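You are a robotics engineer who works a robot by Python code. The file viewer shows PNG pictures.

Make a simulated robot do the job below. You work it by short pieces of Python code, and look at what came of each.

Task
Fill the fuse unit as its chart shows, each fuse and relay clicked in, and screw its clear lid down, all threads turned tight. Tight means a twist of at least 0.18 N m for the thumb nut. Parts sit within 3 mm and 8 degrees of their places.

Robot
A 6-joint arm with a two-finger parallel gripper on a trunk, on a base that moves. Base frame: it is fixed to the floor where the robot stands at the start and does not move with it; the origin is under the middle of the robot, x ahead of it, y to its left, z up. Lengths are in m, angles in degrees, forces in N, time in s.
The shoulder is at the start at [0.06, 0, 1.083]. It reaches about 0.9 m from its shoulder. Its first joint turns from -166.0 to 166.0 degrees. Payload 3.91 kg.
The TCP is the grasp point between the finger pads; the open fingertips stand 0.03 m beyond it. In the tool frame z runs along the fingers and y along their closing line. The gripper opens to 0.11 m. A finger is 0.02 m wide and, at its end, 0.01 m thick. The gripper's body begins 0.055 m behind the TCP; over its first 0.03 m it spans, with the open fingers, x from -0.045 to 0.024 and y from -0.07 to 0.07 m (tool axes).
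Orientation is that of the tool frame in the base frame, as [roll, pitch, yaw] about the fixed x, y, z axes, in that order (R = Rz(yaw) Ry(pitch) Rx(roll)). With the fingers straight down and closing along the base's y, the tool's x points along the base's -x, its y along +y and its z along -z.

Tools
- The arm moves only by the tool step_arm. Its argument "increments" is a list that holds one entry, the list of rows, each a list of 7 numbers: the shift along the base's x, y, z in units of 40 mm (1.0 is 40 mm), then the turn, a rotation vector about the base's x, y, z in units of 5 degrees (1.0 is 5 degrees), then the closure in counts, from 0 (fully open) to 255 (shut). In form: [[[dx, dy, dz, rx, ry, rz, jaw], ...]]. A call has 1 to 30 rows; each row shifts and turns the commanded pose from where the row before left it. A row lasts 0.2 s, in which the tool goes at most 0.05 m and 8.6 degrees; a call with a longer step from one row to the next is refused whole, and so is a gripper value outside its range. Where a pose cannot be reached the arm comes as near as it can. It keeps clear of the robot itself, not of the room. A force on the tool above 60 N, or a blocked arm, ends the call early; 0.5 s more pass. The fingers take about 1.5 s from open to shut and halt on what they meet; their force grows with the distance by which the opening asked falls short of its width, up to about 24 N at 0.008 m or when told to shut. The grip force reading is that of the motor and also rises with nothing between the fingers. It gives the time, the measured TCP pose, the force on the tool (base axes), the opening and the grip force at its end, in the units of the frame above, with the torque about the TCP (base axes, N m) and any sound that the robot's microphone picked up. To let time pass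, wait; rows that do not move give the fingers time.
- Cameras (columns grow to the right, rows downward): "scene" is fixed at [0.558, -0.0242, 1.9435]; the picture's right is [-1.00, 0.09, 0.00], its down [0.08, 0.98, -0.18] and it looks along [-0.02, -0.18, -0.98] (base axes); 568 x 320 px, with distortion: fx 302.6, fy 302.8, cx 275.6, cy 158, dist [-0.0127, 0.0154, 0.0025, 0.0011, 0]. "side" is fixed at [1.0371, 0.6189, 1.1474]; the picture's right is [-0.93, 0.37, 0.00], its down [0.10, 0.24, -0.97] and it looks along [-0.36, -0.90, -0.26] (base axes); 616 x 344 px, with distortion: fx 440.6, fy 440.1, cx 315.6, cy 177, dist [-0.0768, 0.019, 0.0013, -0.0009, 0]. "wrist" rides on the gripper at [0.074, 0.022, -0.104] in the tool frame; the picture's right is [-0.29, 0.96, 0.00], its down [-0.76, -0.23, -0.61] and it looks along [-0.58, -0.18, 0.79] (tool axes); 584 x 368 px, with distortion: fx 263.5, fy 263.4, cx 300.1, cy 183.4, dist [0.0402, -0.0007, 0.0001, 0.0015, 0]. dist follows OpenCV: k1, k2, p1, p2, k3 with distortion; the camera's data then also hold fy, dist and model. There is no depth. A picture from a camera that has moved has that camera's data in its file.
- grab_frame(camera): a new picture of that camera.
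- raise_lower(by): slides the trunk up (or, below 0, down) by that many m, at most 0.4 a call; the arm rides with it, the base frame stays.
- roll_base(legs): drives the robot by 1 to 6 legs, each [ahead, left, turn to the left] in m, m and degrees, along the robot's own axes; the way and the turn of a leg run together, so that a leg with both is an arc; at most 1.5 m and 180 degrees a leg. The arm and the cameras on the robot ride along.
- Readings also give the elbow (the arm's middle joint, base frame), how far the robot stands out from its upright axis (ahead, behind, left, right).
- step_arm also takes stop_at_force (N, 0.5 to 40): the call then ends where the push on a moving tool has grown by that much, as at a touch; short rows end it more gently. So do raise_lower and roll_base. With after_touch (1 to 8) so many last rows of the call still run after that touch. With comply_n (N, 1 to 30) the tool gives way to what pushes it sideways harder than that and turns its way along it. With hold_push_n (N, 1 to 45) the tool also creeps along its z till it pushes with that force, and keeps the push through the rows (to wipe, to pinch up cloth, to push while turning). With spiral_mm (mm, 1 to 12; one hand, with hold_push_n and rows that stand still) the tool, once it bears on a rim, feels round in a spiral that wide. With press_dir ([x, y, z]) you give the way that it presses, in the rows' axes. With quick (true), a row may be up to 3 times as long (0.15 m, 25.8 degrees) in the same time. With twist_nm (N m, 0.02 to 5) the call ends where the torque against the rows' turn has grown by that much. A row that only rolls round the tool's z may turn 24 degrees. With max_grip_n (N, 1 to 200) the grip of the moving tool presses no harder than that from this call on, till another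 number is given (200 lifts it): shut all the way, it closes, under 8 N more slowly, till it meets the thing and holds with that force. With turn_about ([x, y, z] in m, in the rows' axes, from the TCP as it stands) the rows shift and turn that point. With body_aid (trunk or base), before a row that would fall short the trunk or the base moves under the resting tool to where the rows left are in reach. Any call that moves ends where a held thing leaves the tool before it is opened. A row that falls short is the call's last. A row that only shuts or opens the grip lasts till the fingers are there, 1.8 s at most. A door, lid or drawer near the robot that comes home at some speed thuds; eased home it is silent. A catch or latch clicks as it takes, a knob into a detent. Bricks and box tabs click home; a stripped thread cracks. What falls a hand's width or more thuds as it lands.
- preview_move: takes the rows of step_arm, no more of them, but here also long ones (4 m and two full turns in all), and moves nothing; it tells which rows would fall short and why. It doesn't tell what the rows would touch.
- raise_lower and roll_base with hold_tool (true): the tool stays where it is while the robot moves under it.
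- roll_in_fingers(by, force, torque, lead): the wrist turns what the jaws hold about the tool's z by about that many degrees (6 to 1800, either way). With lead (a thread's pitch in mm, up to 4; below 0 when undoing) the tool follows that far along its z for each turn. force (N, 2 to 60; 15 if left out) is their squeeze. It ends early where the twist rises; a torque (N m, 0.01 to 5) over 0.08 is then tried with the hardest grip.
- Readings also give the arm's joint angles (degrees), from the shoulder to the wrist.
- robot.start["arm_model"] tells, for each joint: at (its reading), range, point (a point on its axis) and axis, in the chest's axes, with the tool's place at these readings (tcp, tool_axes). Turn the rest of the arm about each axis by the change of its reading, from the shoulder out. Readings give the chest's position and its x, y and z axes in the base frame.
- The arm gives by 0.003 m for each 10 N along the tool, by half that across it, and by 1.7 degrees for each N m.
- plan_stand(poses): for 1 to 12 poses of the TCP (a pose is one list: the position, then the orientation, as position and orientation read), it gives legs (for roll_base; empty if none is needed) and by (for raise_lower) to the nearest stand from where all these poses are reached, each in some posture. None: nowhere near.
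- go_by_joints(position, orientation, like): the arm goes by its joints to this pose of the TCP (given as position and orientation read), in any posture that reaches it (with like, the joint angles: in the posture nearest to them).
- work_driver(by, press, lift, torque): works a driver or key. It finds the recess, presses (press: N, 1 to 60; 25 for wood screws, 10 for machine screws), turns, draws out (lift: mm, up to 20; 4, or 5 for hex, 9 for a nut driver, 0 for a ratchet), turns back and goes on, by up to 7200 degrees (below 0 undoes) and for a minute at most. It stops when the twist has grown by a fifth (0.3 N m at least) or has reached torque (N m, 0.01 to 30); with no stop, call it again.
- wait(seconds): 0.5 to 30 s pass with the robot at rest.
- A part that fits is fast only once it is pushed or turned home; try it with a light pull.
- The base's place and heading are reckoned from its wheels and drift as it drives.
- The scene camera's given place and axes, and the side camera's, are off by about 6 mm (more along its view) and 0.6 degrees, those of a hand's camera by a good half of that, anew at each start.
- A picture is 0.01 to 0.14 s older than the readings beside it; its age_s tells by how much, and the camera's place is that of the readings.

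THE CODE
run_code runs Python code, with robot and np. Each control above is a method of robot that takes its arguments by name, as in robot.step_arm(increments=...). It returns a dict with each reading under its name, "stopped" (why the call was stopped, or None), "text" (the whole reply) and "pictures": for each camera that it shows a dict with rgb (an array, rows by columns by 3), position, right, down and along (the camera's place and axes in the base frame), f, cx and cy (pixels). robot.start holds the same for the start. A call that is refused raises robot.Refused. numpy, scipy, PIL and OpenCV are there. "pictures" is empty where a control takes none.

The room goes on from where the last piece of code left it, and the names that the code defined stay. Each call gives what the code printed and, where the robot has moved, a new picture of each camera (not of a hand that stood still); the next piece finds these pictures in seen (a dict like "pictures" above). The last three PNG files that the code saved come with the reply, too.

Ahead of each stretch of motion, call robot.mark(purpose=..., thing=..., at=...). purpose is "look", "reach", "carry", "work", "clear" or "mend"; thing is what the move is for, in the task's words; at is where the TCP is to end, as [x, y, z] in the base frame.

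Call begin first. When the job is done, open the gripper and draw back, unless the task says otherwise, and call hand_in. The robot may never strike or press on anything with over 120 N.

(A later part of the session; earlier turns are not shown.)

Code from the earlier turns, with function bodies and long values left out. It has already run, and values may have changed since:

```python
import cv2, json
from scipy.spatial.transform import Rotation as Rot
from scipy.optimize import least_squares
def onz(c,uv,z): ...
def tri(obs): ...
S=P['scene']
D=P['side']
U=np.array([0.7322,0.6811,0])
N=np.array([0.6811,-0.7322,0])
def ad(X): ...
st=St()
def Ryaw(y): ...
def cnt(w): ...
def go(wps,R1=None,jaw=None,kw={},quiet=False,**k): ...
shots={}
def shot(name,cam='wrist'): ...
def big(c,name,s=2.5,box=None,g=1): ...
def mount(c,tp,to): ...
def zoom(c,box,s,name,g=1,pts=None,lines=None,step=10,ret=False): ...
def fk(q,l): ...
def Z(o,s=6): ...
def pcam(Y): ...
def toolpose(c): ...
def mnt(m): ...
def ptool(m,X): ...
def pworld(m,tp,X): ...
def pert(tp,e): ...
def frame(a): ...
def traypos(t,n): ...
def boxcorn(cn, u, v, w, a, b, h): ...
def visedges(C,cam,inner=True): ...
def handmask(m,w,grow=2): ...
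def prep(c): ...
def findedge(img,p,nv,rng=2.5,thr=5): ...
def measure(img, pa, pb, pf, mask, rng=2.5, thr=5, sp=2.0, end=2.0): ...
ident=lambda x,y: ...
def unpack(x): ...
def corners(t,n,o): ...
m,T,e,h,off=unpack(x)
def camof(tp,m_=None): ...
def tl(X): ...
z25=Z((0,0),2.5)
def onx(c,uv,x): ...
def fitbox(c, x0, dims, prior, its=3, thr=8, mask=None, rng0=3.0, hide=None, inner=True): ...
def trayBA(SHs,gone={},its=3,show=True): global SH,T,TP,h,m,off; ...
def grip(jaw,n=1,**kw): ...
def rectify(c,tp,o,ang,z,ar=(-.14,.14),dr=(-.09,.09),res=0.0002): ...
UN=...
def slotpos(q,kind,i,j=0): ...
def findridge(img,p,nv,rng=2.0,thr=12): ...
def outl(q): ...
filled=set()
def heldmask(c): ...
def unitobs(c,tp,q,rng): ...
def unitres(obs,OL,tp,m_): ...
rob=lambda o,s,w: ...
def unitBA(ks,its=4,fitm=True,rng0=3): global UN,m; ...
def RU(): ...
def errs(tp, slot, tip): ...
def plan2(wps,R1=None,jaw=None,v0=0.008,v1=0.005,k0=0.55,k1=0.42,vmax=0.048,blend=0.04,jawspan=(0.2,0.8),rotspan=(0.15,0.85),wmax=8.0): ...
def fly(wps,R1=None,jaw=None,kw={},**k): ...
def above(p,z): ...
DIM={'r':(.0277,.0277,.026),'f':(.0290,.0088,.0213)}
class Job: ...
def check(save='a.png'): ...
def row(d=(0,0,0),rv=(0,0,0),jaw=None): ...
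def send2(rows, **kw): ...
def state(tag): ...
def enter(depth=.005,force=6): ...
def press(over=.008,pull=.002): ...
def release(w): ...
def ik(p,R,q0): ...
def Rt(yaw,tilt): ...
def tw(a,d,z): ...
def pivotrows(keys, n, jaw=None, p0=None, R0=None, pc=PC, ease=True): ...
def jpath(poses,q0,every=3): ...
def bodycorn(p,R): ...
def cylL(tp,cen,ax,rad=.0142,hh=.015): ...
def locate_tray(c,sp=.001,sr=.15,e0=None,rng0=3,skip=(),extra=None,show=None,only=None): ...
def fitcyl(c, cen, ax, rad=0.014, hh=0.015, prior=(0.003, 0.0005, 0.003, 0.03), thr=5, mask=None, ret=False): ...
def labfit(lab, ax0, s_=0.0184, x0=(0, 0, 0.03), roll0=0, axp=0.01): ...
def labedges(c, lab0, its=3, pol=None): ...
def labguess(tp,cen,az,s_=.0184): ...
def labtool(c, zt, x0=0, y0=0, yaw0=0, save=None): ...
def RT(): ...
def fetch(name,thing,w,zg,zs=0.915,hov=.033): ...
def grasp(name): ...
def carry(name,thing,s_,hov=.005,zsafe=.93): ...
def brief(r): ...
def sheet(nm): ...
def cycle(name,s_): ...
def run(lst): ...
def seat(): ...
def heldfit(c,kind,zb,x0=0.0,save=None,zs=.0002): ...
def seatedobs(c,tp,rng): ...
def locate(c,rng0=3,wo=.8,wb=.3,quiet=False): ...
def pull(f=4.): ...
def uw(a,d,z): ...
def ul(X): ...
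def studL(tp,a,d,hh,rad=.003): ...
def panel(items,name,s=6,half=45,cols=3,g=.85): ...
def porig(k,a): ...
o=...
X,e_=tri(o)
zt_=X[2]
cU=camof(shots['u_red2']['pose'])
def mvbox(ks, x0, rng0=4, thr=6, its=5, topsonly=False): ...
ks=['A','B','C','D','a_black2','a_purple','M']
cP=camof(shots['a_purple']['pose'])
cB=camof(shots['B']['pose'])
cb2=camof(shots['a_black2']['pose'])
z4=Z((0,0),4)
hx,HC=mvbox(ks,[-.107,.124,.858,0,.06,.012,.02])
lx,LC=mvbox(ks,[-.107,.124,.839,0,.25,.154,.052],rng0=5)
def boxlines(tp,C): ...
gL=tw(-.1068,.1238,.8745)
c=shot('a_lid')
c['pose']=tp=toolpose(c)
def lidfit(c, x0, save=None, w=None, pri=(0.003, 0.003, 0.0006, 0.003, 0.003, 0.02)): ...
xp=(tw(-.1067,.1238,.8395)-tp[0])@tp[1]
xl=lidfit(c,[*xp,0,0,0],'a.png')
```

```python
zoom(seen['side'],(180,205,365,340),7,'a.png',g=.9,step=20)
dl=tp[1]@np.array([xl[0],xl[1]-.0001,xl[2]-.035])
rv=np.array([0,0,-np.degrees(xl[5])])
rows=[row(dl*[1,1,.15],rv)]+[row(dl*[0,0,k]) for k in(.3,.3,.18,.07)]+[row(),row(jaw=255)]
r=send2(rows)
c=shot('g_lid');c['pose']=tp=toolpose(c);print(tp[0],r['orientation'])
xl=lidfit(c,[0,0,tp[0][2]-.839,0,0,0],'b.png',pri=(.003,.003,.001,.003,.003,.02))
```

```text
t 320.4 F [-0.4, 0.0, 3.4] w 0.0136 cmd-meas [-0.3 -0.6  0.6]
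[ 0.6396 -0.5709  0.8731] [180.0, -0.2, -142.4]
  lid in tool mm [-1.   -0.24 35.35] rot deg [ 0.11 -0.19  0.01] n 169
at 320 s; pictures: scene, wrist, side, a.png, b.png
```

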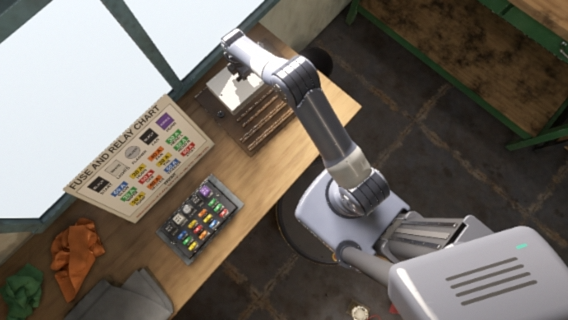

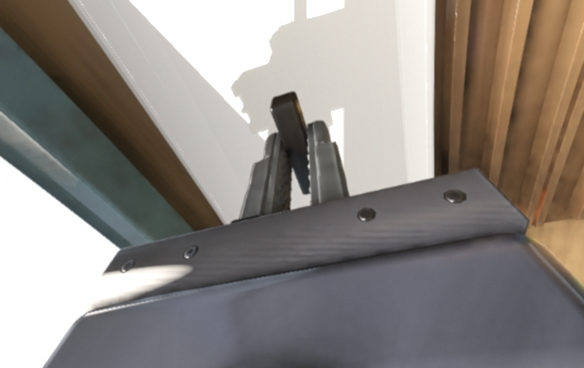

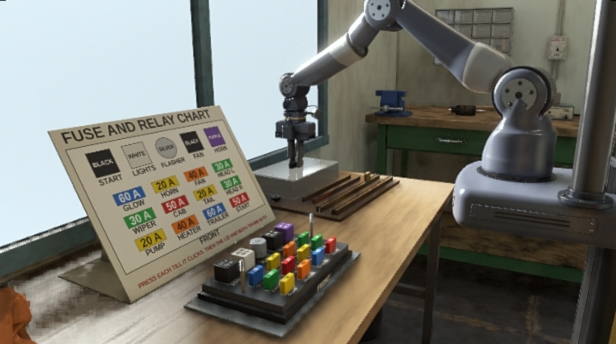

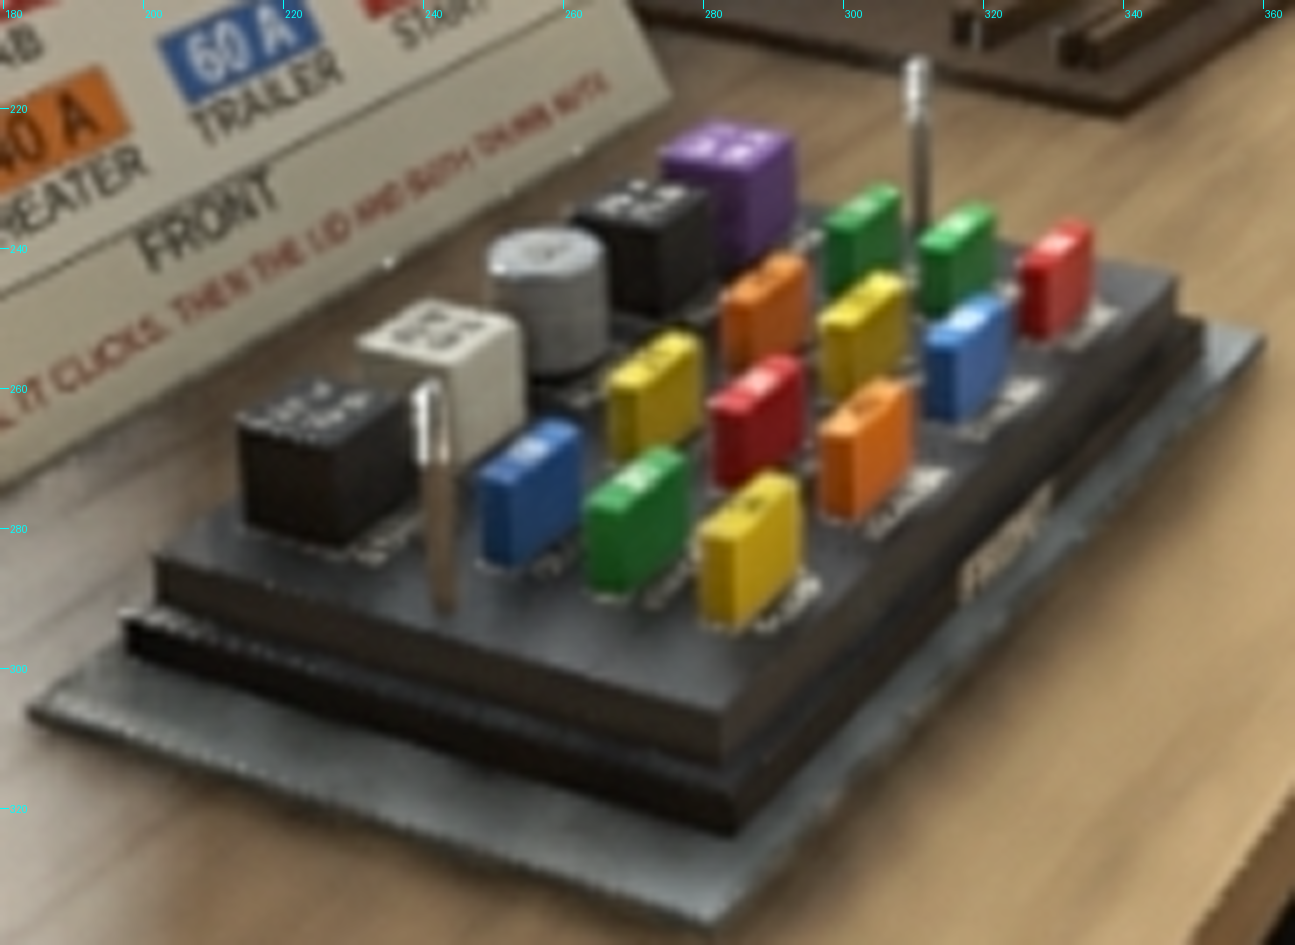

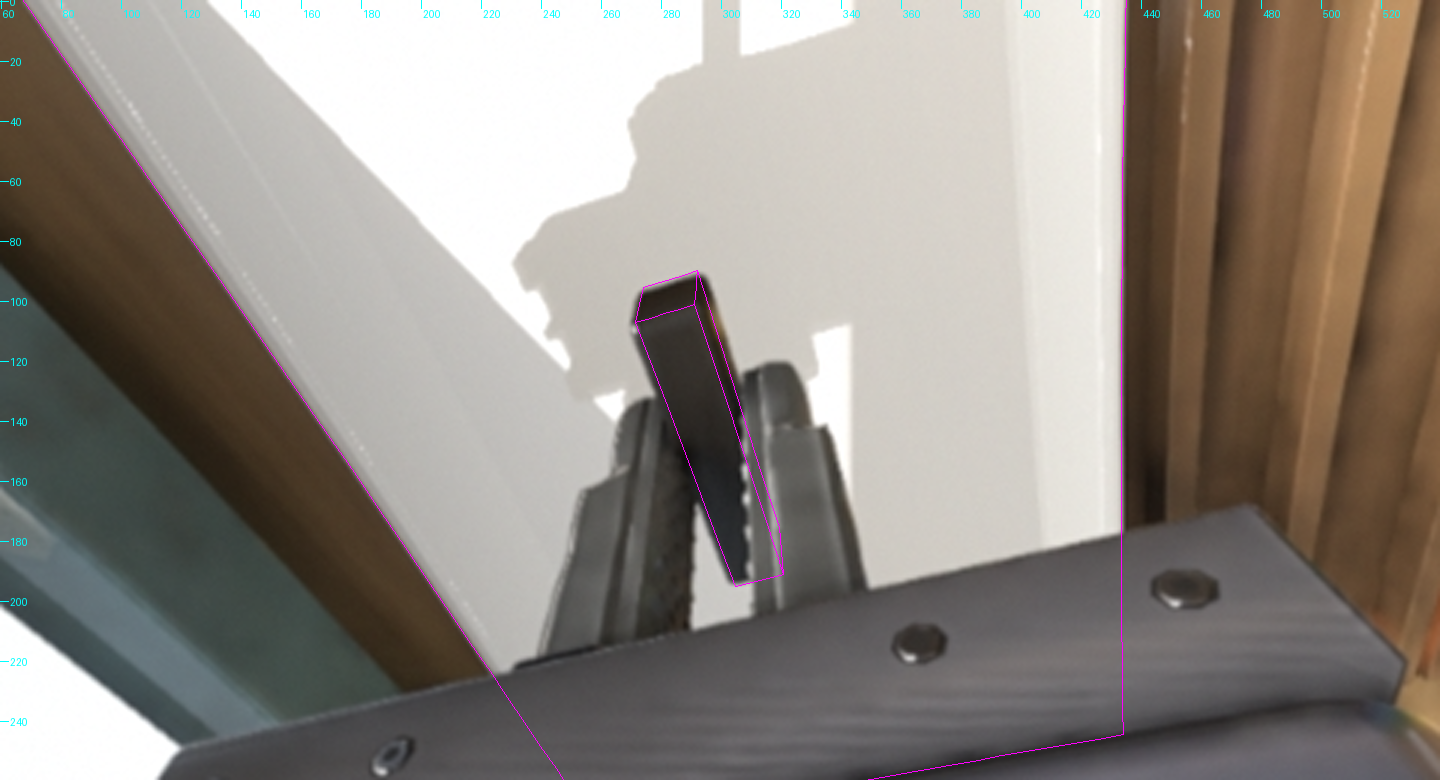

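```python
print(st.r['text'])
r=robot.wait(seconds=0.5);st.r=r;print(r['text'])
c=shot('g_lid');zoom(c,(240,70,380,210),7,'a.png',g=.6)
```

```text
time_s: 320.4
position: [0.6393, -0.5707, 0.8729]
orientation: [180.0, -0.2, -142.4]
wrist_force: [-0.4, 0.0, 3.4]
mean force: [-0.36, -0.07, 2.22]
moment: [0.01, 0.02, 0.01]
width: 0.0136
grasp_force: 24.5
joint angles: [9.1, 64.9, 0.0, 53.4, -0.2, 61.7, -93.8]
elbow: [0.4845, -0.3374, 1.2636]
joints allow a turn about the tool's z of: [260.0, -70.0]
trunk travel left (down, up): [-0.523, 0.067]
robot x, y, heading: [0.2673, -0.0284, -47.2]
stands out: [0.71, 0.296, 0.296, 0.296]
chest position: [0.2676, -0.0289, 1.0826]
chest axes: [[0.68, -0.7332, -0.0011], [0.7332, 0.68, -0.0002], [0.0009, -0.0006, 1.0]]
time_s: 320.9
position: [0.6393, -0.5707, 0.8729]
orientation: [180.0, -0.2, -142.4]
wrist_force: [-0.1, -0.3, 1.6]
mean force: [-0.15, -0.09, 2.78]
moment: [0.07, -0.01, 0.02]
width: 0.0136
grasp_force: 23.8
joint angles: [9.1, 64.9, 0.0, 53.4, -0.2, 61.7, -93.8]
elbow: [0.4845, -0.3374, 1.2636]
trunk travel left (down, up): [-0.523, 0.067]
robot x, y, heading: [0.2673, -0.0284, -47.2]
stands out: [0.71, 0.296, 0.296, 0.296]
chest position: [0.2676, -0.0289, 1.0826]
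chest axes: [[0.68, -0.7332, -0.0011], [0.7332, 0.68, -0.0002], [0.0009, -0.0007, 1.0]]
at 321 s; pictures: scene, wrist, side, a.png
```

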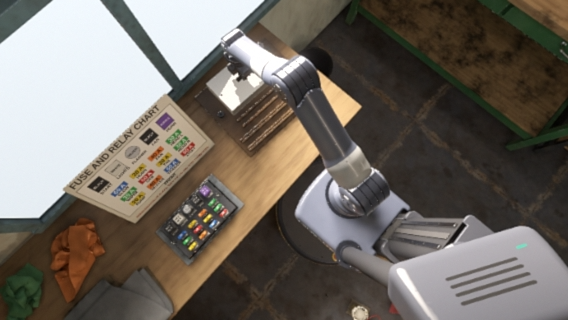

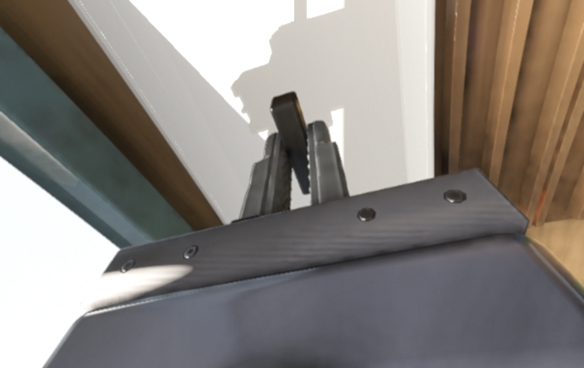

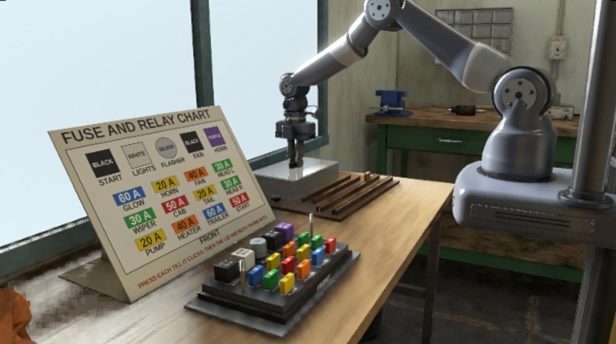

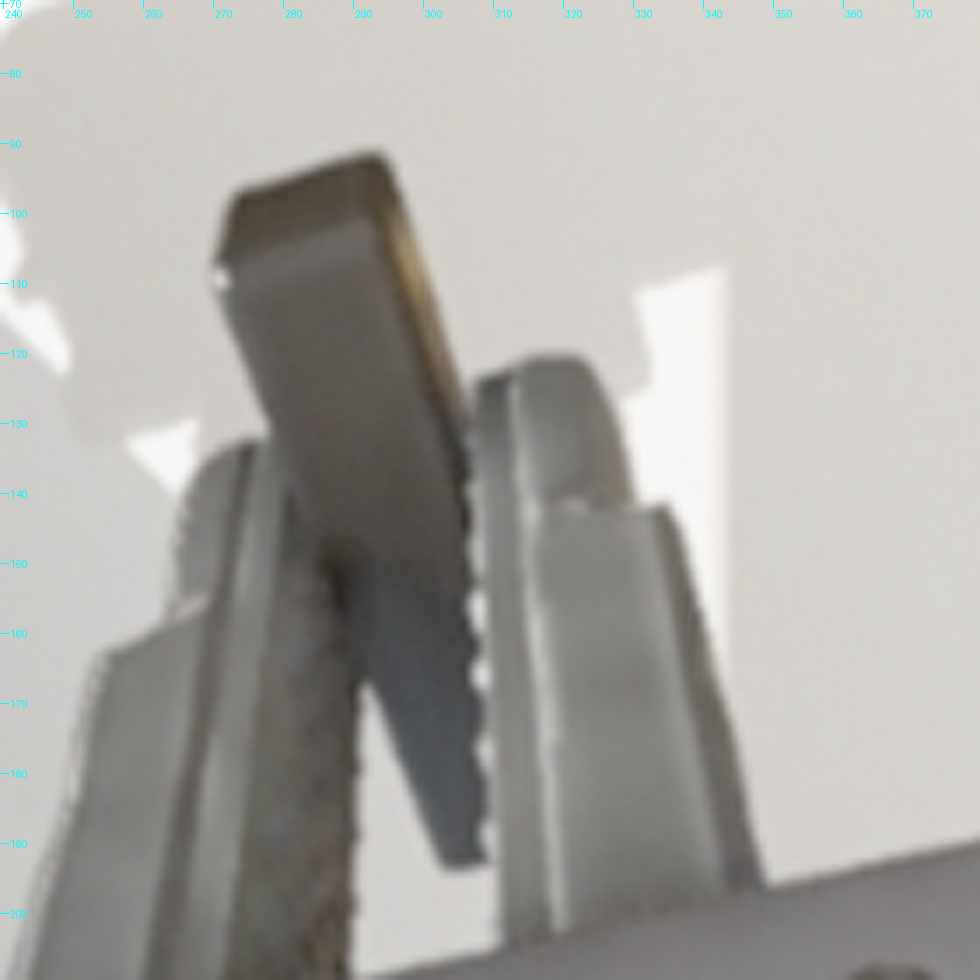

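```python
goalL=uw(0,.012,.039+.035)
robot.mark(purpose='carry',thing='clear lid',at=goalL.tolist())
r=send2([row((0,0,z)) for z in(.002,.003,.004,.006,.005,.002)]+[row()]*2);print(r['text'][:260])
c=shot('l1');c['pose']=tp=toolpose(c)
xl=lidfit(c,xl,'a.png',pri=(.003,.003,.003,.02,.03,.02))
zoom(robot.grab_frame(camera='side')['pictures']['side'],(240,120,360,215),9,'b.png',g=.8)
```

```text
t 322.6 F [-0.5, -0.2, -3.5] w 0.0136 cmd-meas [-2.  -0.1  0.7]
time_s: 322.6
position: [0.641, -0.5712, 0.8948]
orientation: [180.0, -0.2, -142.4]
wrist_force: [-0.5, -0.2, -3.5]
mean force: [0.0, -0.36, -2.88]
moment: [0.01, 0.01, 0.02]
width: 0.0136
grasp_force: 23.7
joint angles: [9.0, 62.8, 0.0, 53.2, -0.2, 63.8, -93.
  lid in tool mm [-1.18 -0.99 34.75] rot deg [-0.98 -0.45 -0.13] n 167
at 323 s; pictures: scene, wrist, side, a.png, b.png
```

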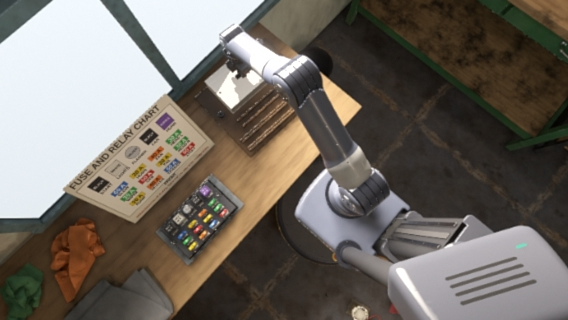

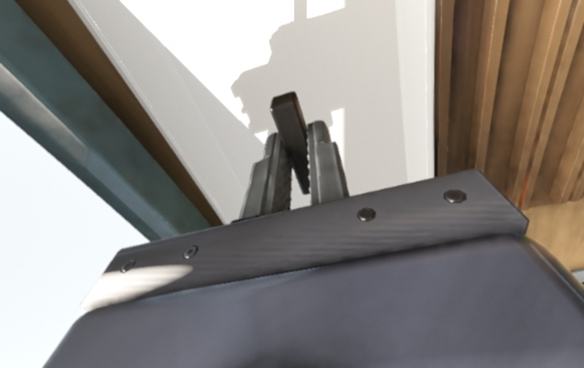

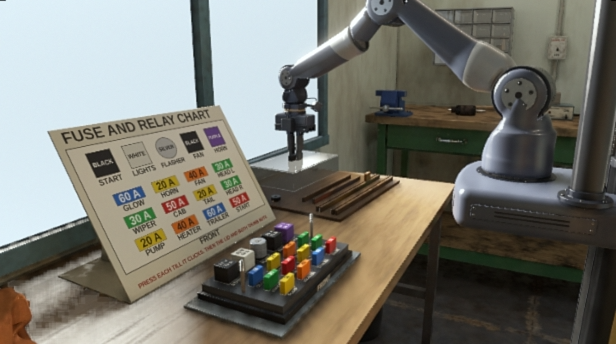

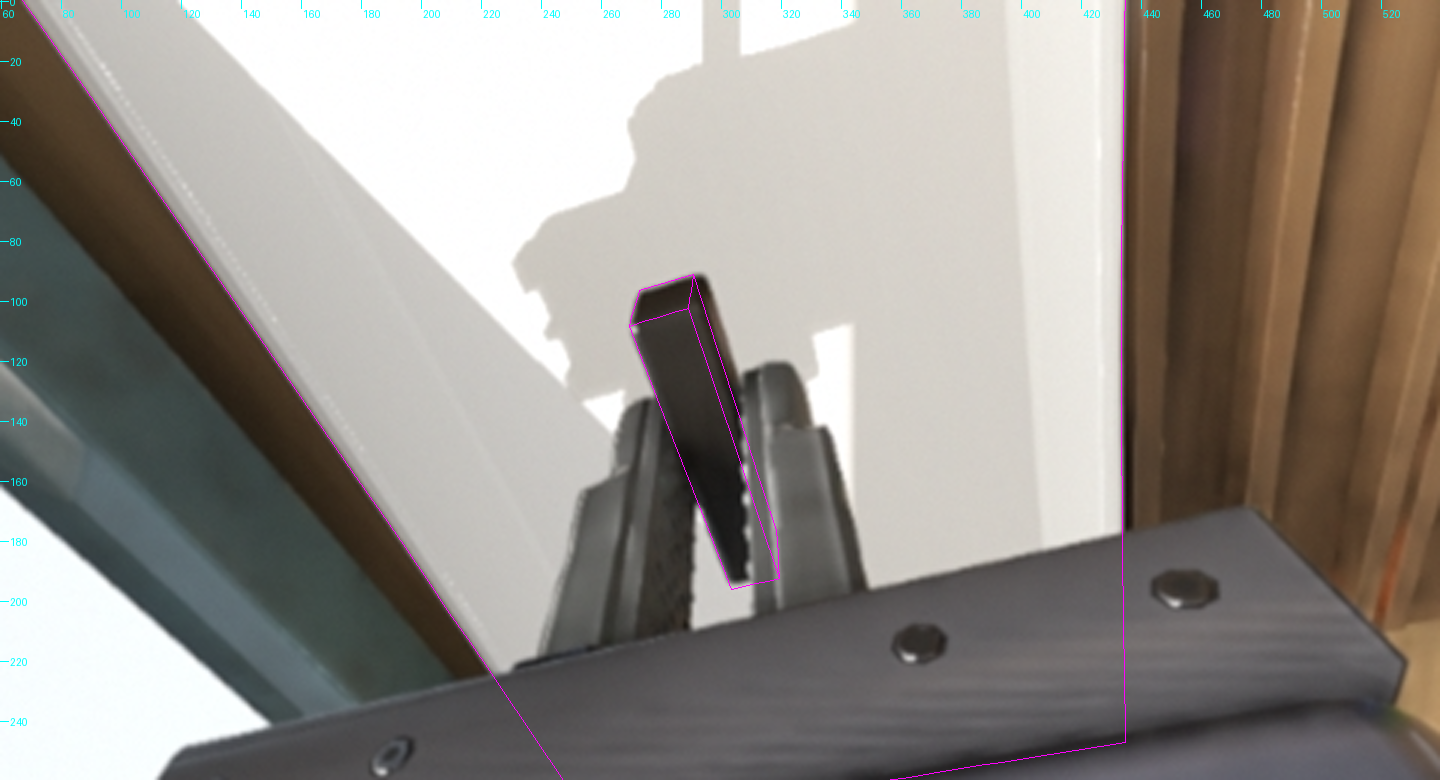

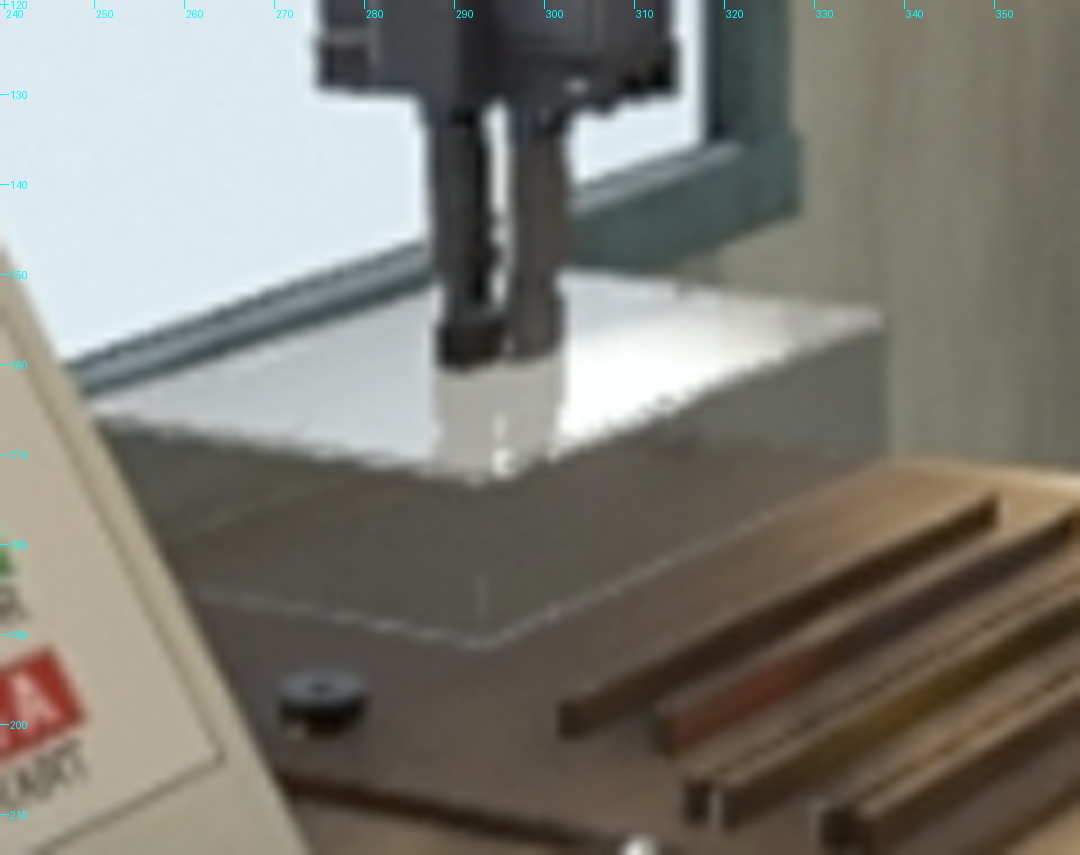

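```python
HD=(.060,.012,.0175)
def lidfit(c,x0,save=None,w=None,pri=(.003,.003,.0006,.003,.003,.02)):
    x0=np.array(x0,float);x=x0.copy();cam=mnt(m)[0];mask=handmask(m,c['w'],2)
    def CC(x):
        R=Rot.from_rotvec(x[3:6]).as_matrix();a=(-R[:,0],-R[:,1],-R[:,2])
        return np.r_[boxcorn(x[:3],*a,.2514,.1566,.051),boxcorn(x[:3]-R[:,2]*HD[2],*a,*HD)]
    for it in range(4):
        C=CC(x);obs=[];L=[]
        for o_ in (0,8):
            for a,b in visedges(C[o_:o_+8],cam,inner=(o_==0)):
                a+=o_;b+=o_;ns=6 if np.linalg.norm(C[a]-C[b])>.1 else 1
                for s0 in np.arange(ns)/ns:
                    A,B=C[a]+(C[b]-C[a])*s0,C[a]+(C[b]-C[a])*(s0+1/ns)
                    if ((np.array([A,B])-cam)@mnt(m)[1][2]).min()<.05: continue
                    pf=lambda t:ptool(m,A+(B-A)*t)
                    if np.abs(pf(.5)-[300,180]).max()>400: continue
                    L.append(np.array([pf(t) for t in np.linspace(0,1,5)]))
                    obs+=[(a,b,s0+t/ns,*q,*nv) for t,q,nv,g_ in measure(prep(c),pf(0),pf(1),pf,mask,rng=3 if it<2 else 2,thr=5,sp=4 if o_==0 else 1.2)]
        obs=np.array(obs);I=obs[:,:2].astype(int)
        def res(x):
            C=CC(x);X=C[I[:,0]]*(1-obs[:,2:3])+C[I[:,1]]*obs[:,2:3]
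            return np.r_[rob(((ptool(m,X)-obs[:,3:5])*obs[:,5:7]).sum(1),.5,.6),(x-x0)/np.array(pri)]
        x=least_squares(res,x,x_scale=.001).x
    print('  lid in tool mm',np.round(x[:3]*1e3,2),'rot deg',np.round(np.degrees(x[3:]),2),'n',len(obs))
    if save: zoom(c,(60,0,540,260),3,save,lines=L,step=20)
    return x
for k in('g_lid','l1'): xl=lidfit(shots[k],[-.001,0,.035,0,0,0],pri=(.003,.002,.001,.004,.004,.02))
tipL=np.array([xl[0],xl[1],xl[2]])
hv=uw(0,.012,.0514+.051+.015)-RU().apply(tipL)
print(hv,ad(hv))
wp=0.2*U+0.655*N
r=fly([above(st.p,hv[2]),above(wp,hv[2]+.005),hv],RU(),blend=(.03,.07),vmax=.032,k0=.25,k1=.2,v0=.006,v1=.005)
c=shot('l2');c['pose']=tp=toolpose(c)
xl2=lidfit(c,xl,'a.png',pri=(.003,.002,.001,.004,.004,.02))
print(ul(tp[0]+tp[1]@xl[:3]),r['orientation'])
zoom(robot.grab_frame(camera='side')['pictures']['side'],(180,170,370,340),7,'b.png',g=.8,step=20)
```

```text
lid in tool mm [-1.63 -0.49 35.2 ] rot deg [-0.25 -0.24 -0.03] n 175
  lid in tool mm [-1.62 -0.47 35.16] rot deg [-0.19 -0.27 -0.05] n 175
[ 0.8458 -0.0447  0.9639] [0.589 0.609 0.964]
t 328.5 F [0.1, 1.3, -2.3] w 0.0136 cmd-meas [-0.9 -1.2  1.8]
  lid in tool mm [-1.61 -0.49 35.21] rot deg [-0.19 -0.34 -0.09] n 175
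[0.0017 0.0121 0.1156] [-179.9, 0.2, -137.5]
at 328 s; pictures: scene, wrist, side, a.png, b.png
```

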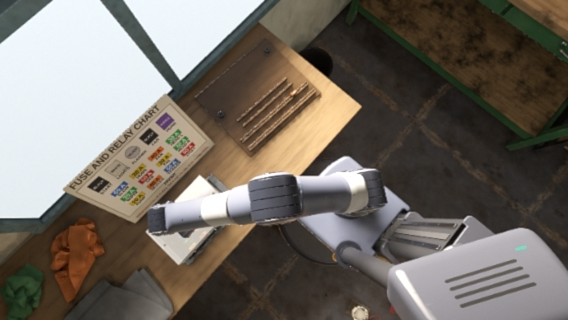

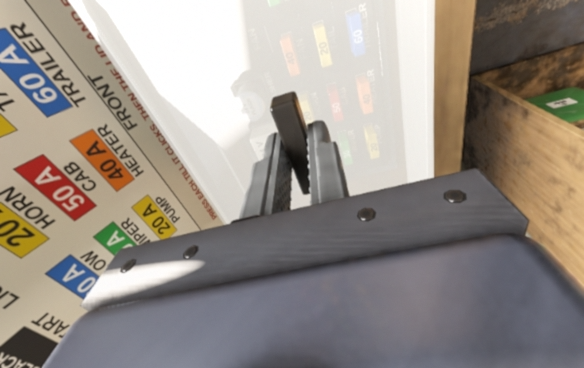

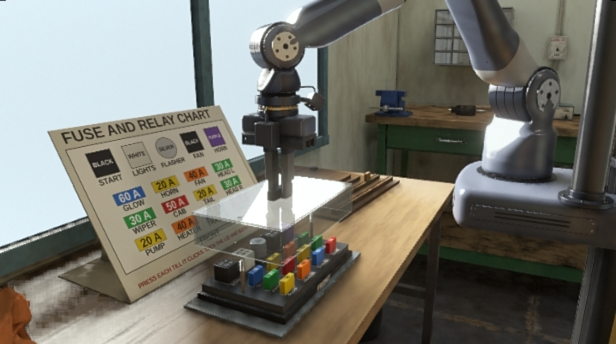

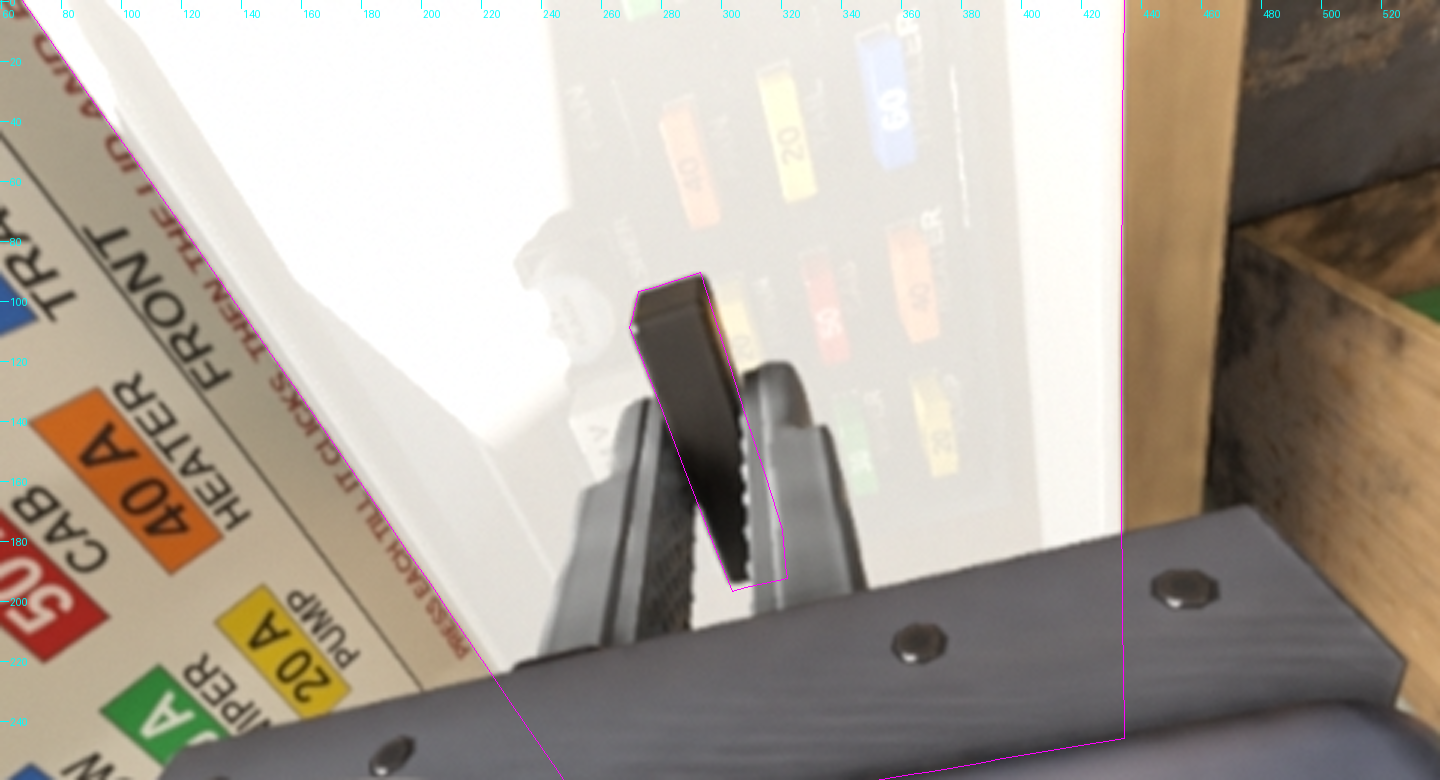

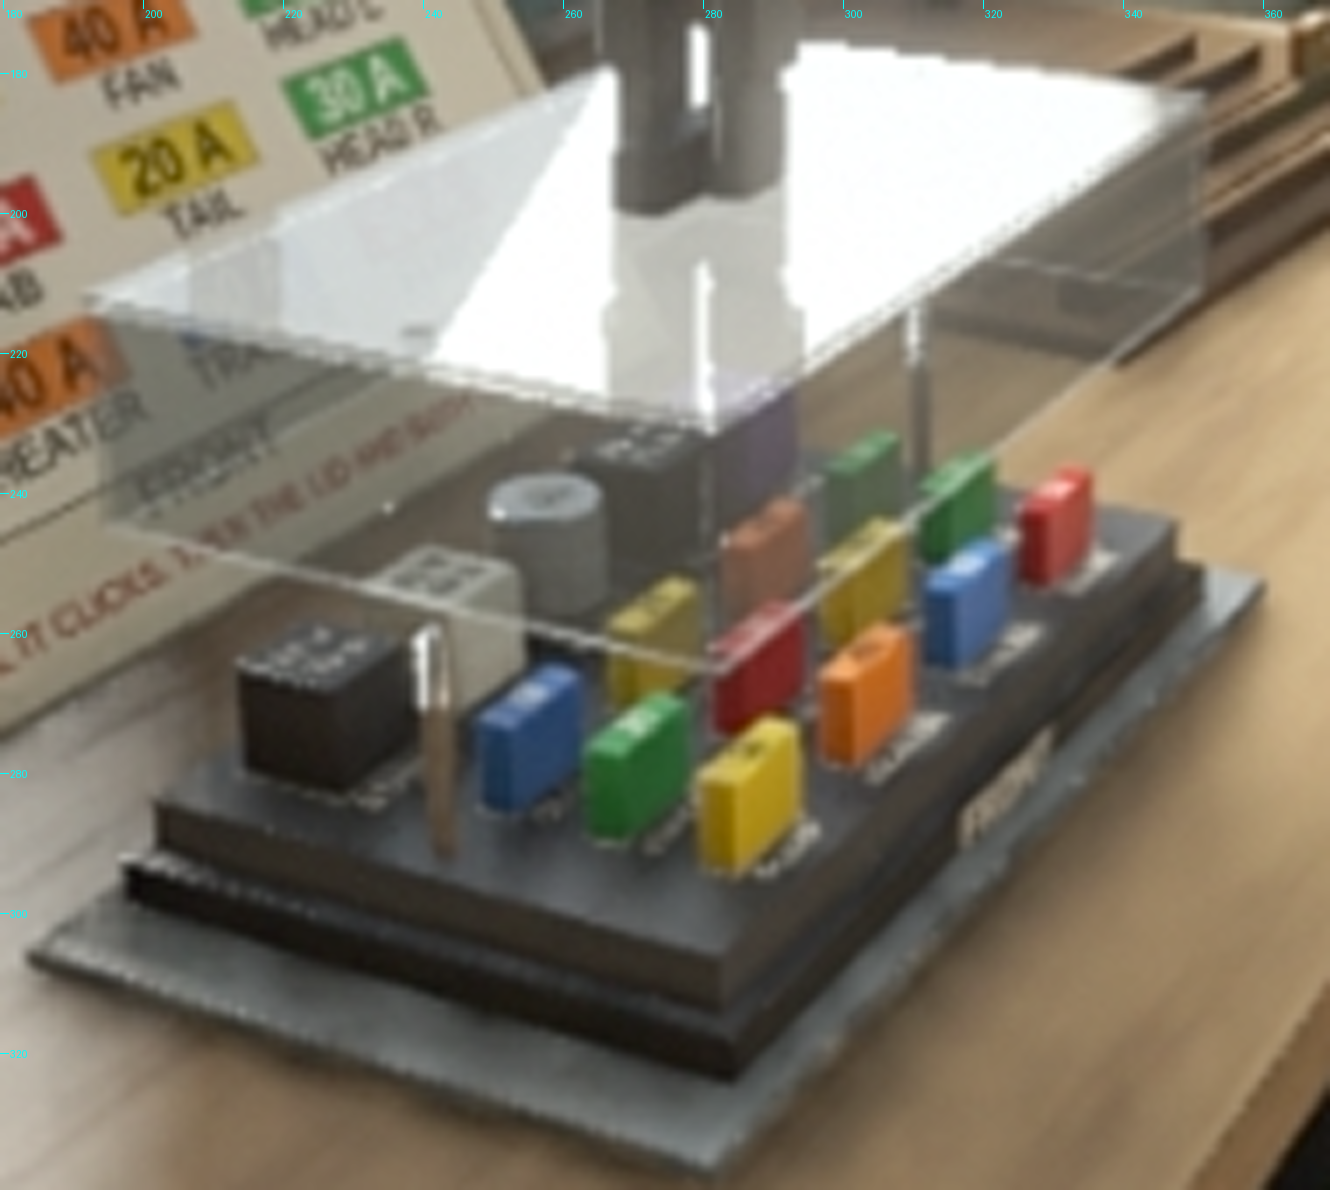

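```python
filled.add(('f',2,3));print(len(filled))
def locate_thru(c,save=None):
    tp0=toolpose(c);e=np.zeros(6);u,v=frame(UN['ang']);pc,Rm=mnt(m)
    mask0=handmask(m,c['w'],2)
    if c.get('lid'):
        X=boxcorn(np.array([-.001,0,.017]),np.array([1.,0,0]),np.array([0,1.,0]),np.array([0,0,-1.]),.064,.015,.02)
        cv2.fillConvexPoly(mask0,cv2.convexHull(np.round(ptool(m,X)).astype(np.int32)),1)
    for it in range(4):
        tp=pert(tp0,e);cam=tp[0]+tp[1]@pc;obs=[];L=[]
        for s_ in filled:
            if s_[0]!='f': continue
            d=DIM['f'];C=boxcorn(slotpos(UN,*s_)+[0,0,d[2]],u,v,np.array([0,0,1.]),*d)
            if (((C-tp[0])@tp[1]-pc)@Rm[2]).min()<.04 or np.abs(pworld(m,tp,C.mean(0))-[300,180]).max()>300: continue
            for a,b in visedges(C,cam,inner=False):
                pf=lambda t:pworld(m,tp,C[a]+(C[b]-C[a])*t);L.append(np.array([pf(0),pf(1)]))
                obs+=[(*(C[a]+(C[b]-C[a])*t),*q,*nv) for t,q,nv,g_ in measure(prep(c),pf(0),pf(1),pf,mask0,rng=2.5 if it<2 else 1.5,thr=2.5,sp=1.5)]
        obs=np.array(obs)
        if len(obs)<30: print('FEW');return tp0
        f=lambda e:((pworld(m,pert(tp0,e),obs[:,:3])-obs[:,3:5])*obs[:,5:7]).sum(1)
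        e=least_squares(lambda e:np.r_[rob(f(e),.4,.4),e[:3]/.0008,e[3:]/np.radians([.1,.1,.15])],e,x_scale=.001).x
    print('  thru n',len(obs),'res',round(float(np.median(np.abs(f(e)))),2),'e',np.round(e*1e3,2))
    if save:
        img=np.clip((c['rgb'].astype(float)-190)*3.8,0,255).astype(np.uint8);zoom(img,(200,0,440,200),5,save,lines=L)
    c['pose']=pert(tp0,e);return c['pose']
xl=np.array([-.0011,-.0002,.0352,0,-.003,-.001])
def liderr(tp):
    Rl=Rot.from_matrix(tp[1])*Rot.from_rotvec(xl[3:]);cen=tp[0]+tp[1]@xl[:3]
    rv=(RU()*Rl.inv()).as_rotvec(degrees=True)
    print('  lid centre',ul(cen)*1e3,'holes',[ul(cen+Rl.apply([s_*.111,0,0]))*1e3 for s_ in(1,-1)],'turn',np.round(rv,2));return cen,rv
c['lid']=1;tp=locate_thru(c);cen,rv=liderr(tp)
dl=uw(0,.012,.0605)-cen
rows=[row(dl*[1,1,.08],rv)]+[row(dl*[0,0,k]) for k in(.16,.2,.2,.17,.12,.07)]
r=send2(rows,stop_at_force=6)
c=shot('l3');c['lid']=1;tp=locate_thru(c,'a.png');cen,rv=liderr(tp)
zoom(robot.grab_frame(camera='side')['pictures']['side'],(180,190,370,340),7,'b.png',g=.8,step=20)
```

```text
17
  thru n 275 res 0.22 e [-0.07  0.17 -0.12 -0.03  0.03 -0.96]
  lid centre [  1.2  11.7 115.4] holes [array([-109.8,   12.1,  114.8]), array([112.2,  11.2, 116.1])] turn [-0.17  0.29 -0.25]
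t 331.2 F [-0.5, -0.1, -3.6] w 0.0136 cmd-meas [-1.5 -2.3  1.2]
  thru n 278 res 0.22 e [ 0.23 -0.04  0.5  -0.33 -0.24 -0.96]
  lid centre [ 0.6 11.4 61.6] holes [array([-110.4,   11.9,   62. ]), array([111.6,  10.9,  61.3])] turn [ 0.38  0.1  -0.27]
at 331 s; pictures: scene, wrist, side, a.png, b.png
```

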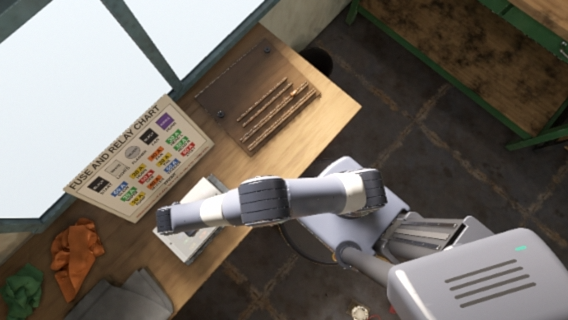

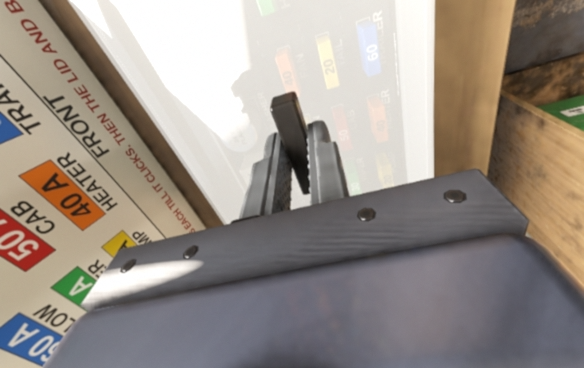

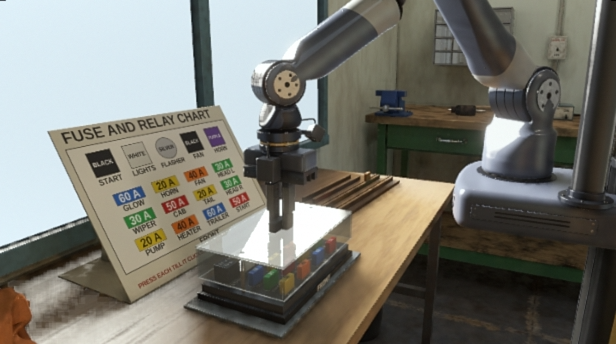

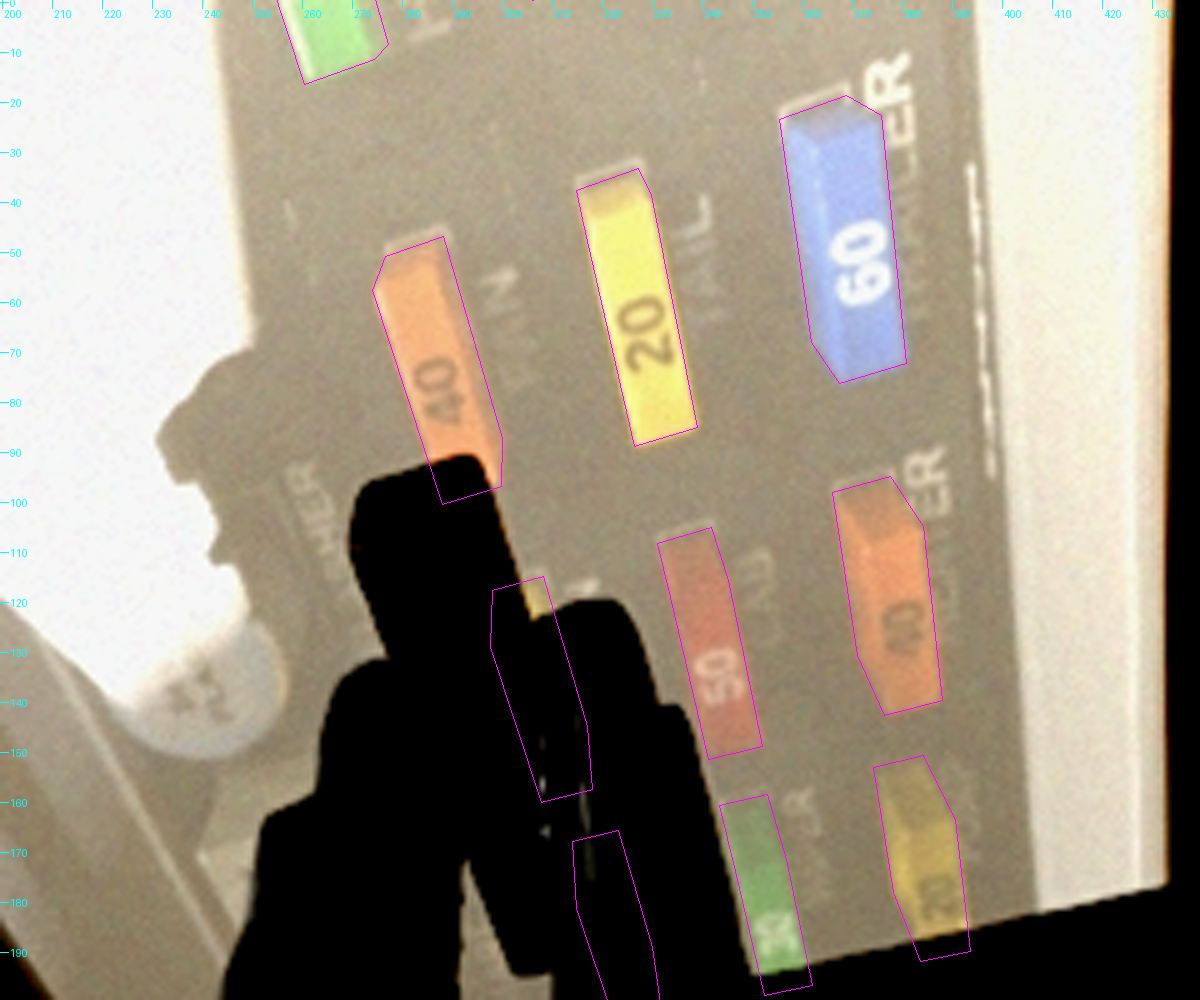

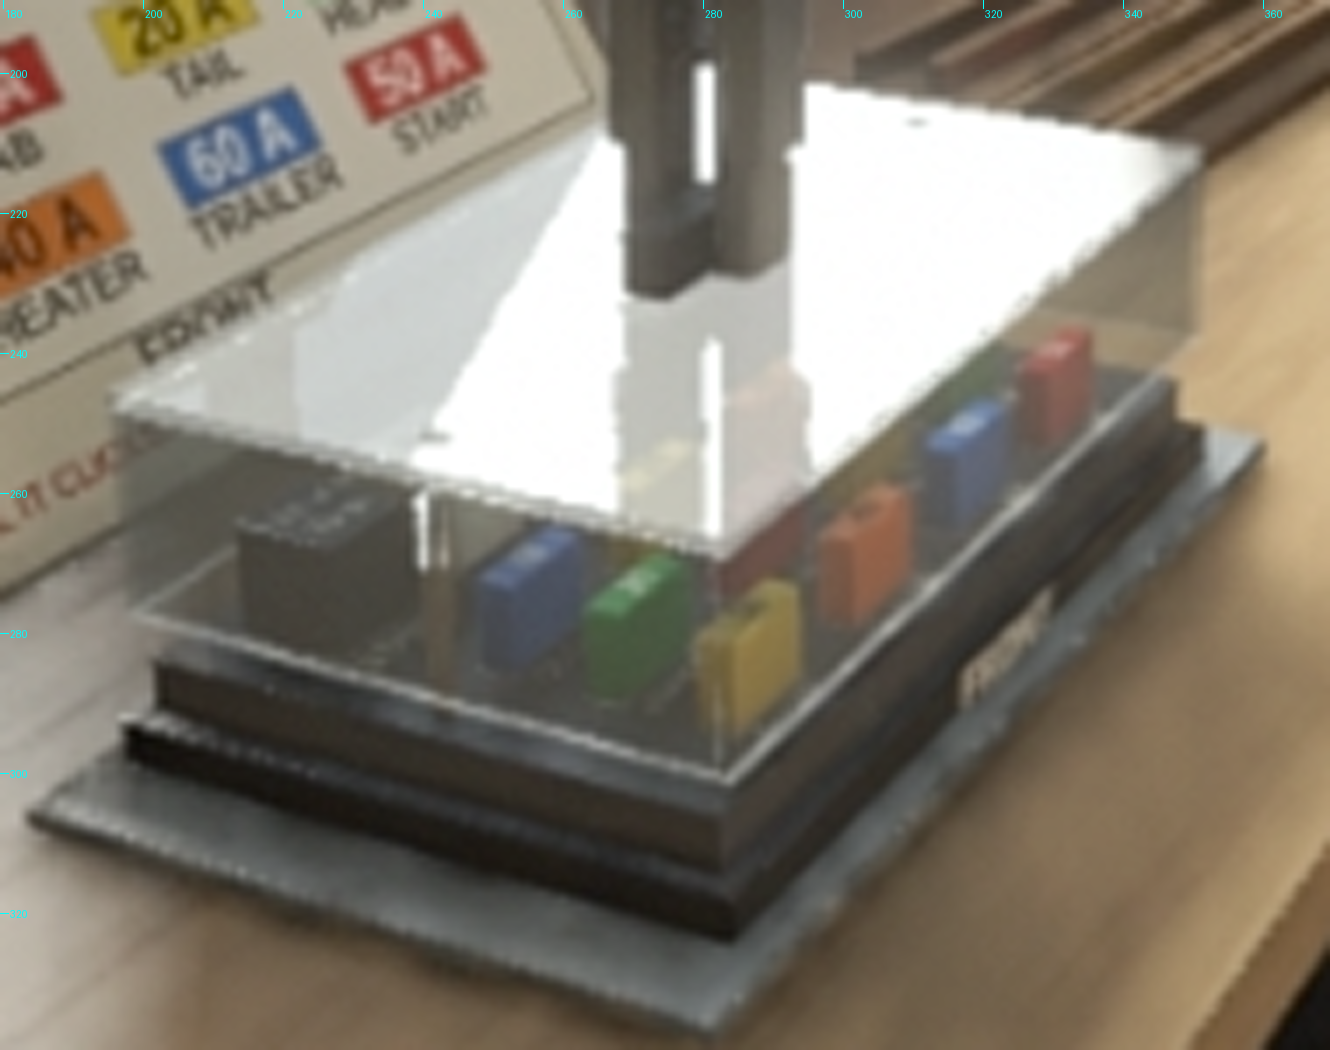

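```python
dl=uw(0,.0118,0)-cen;dl[2]=0
rows=[row(dl+[0,0,-.002],rv*[.6,.6,1.3])]+[row((0,0,-.002))]*14
r=send2(rows,stop_at_force=8)
c=shot('l4');c['lid']=1;tp=locate_thru(c);cen,rv=liderr(tp);print(r['moment'])
lidfit(c,xl,pri=(.003,.002,.002,.01,.02,.02))
zoom(robot.grab_frame(camera='side')['pictures']['side'],(180,190,370,340),7,'b.png',g=.8,step=20)
```

```text
t 333.5 F [1.0, 1.8, -2.4] w 0.0136 cmd-meas [ -2.4  -0.7 -17.6] stopped in row 9: the force on the tool 
  thru n 256 res 0.24 e [ 0.3   0.02  0.7  -0.12 -0.19 -0.37]
  lid centre [-0.2 12.7 50.9] holes [array([-111.2,   12.3,   50.7]), array([110.8,  13.2,  51. ])] turn [-0.02  0.06  0.23]
[0.09, -0.02, 0.0]
  lid in tool mm [-1.64 -0.5  35.21] rot deg [-0.16 -0.59 -0.18] n 175
at 333 s; pictures: scene, wrist, side, b.png
```

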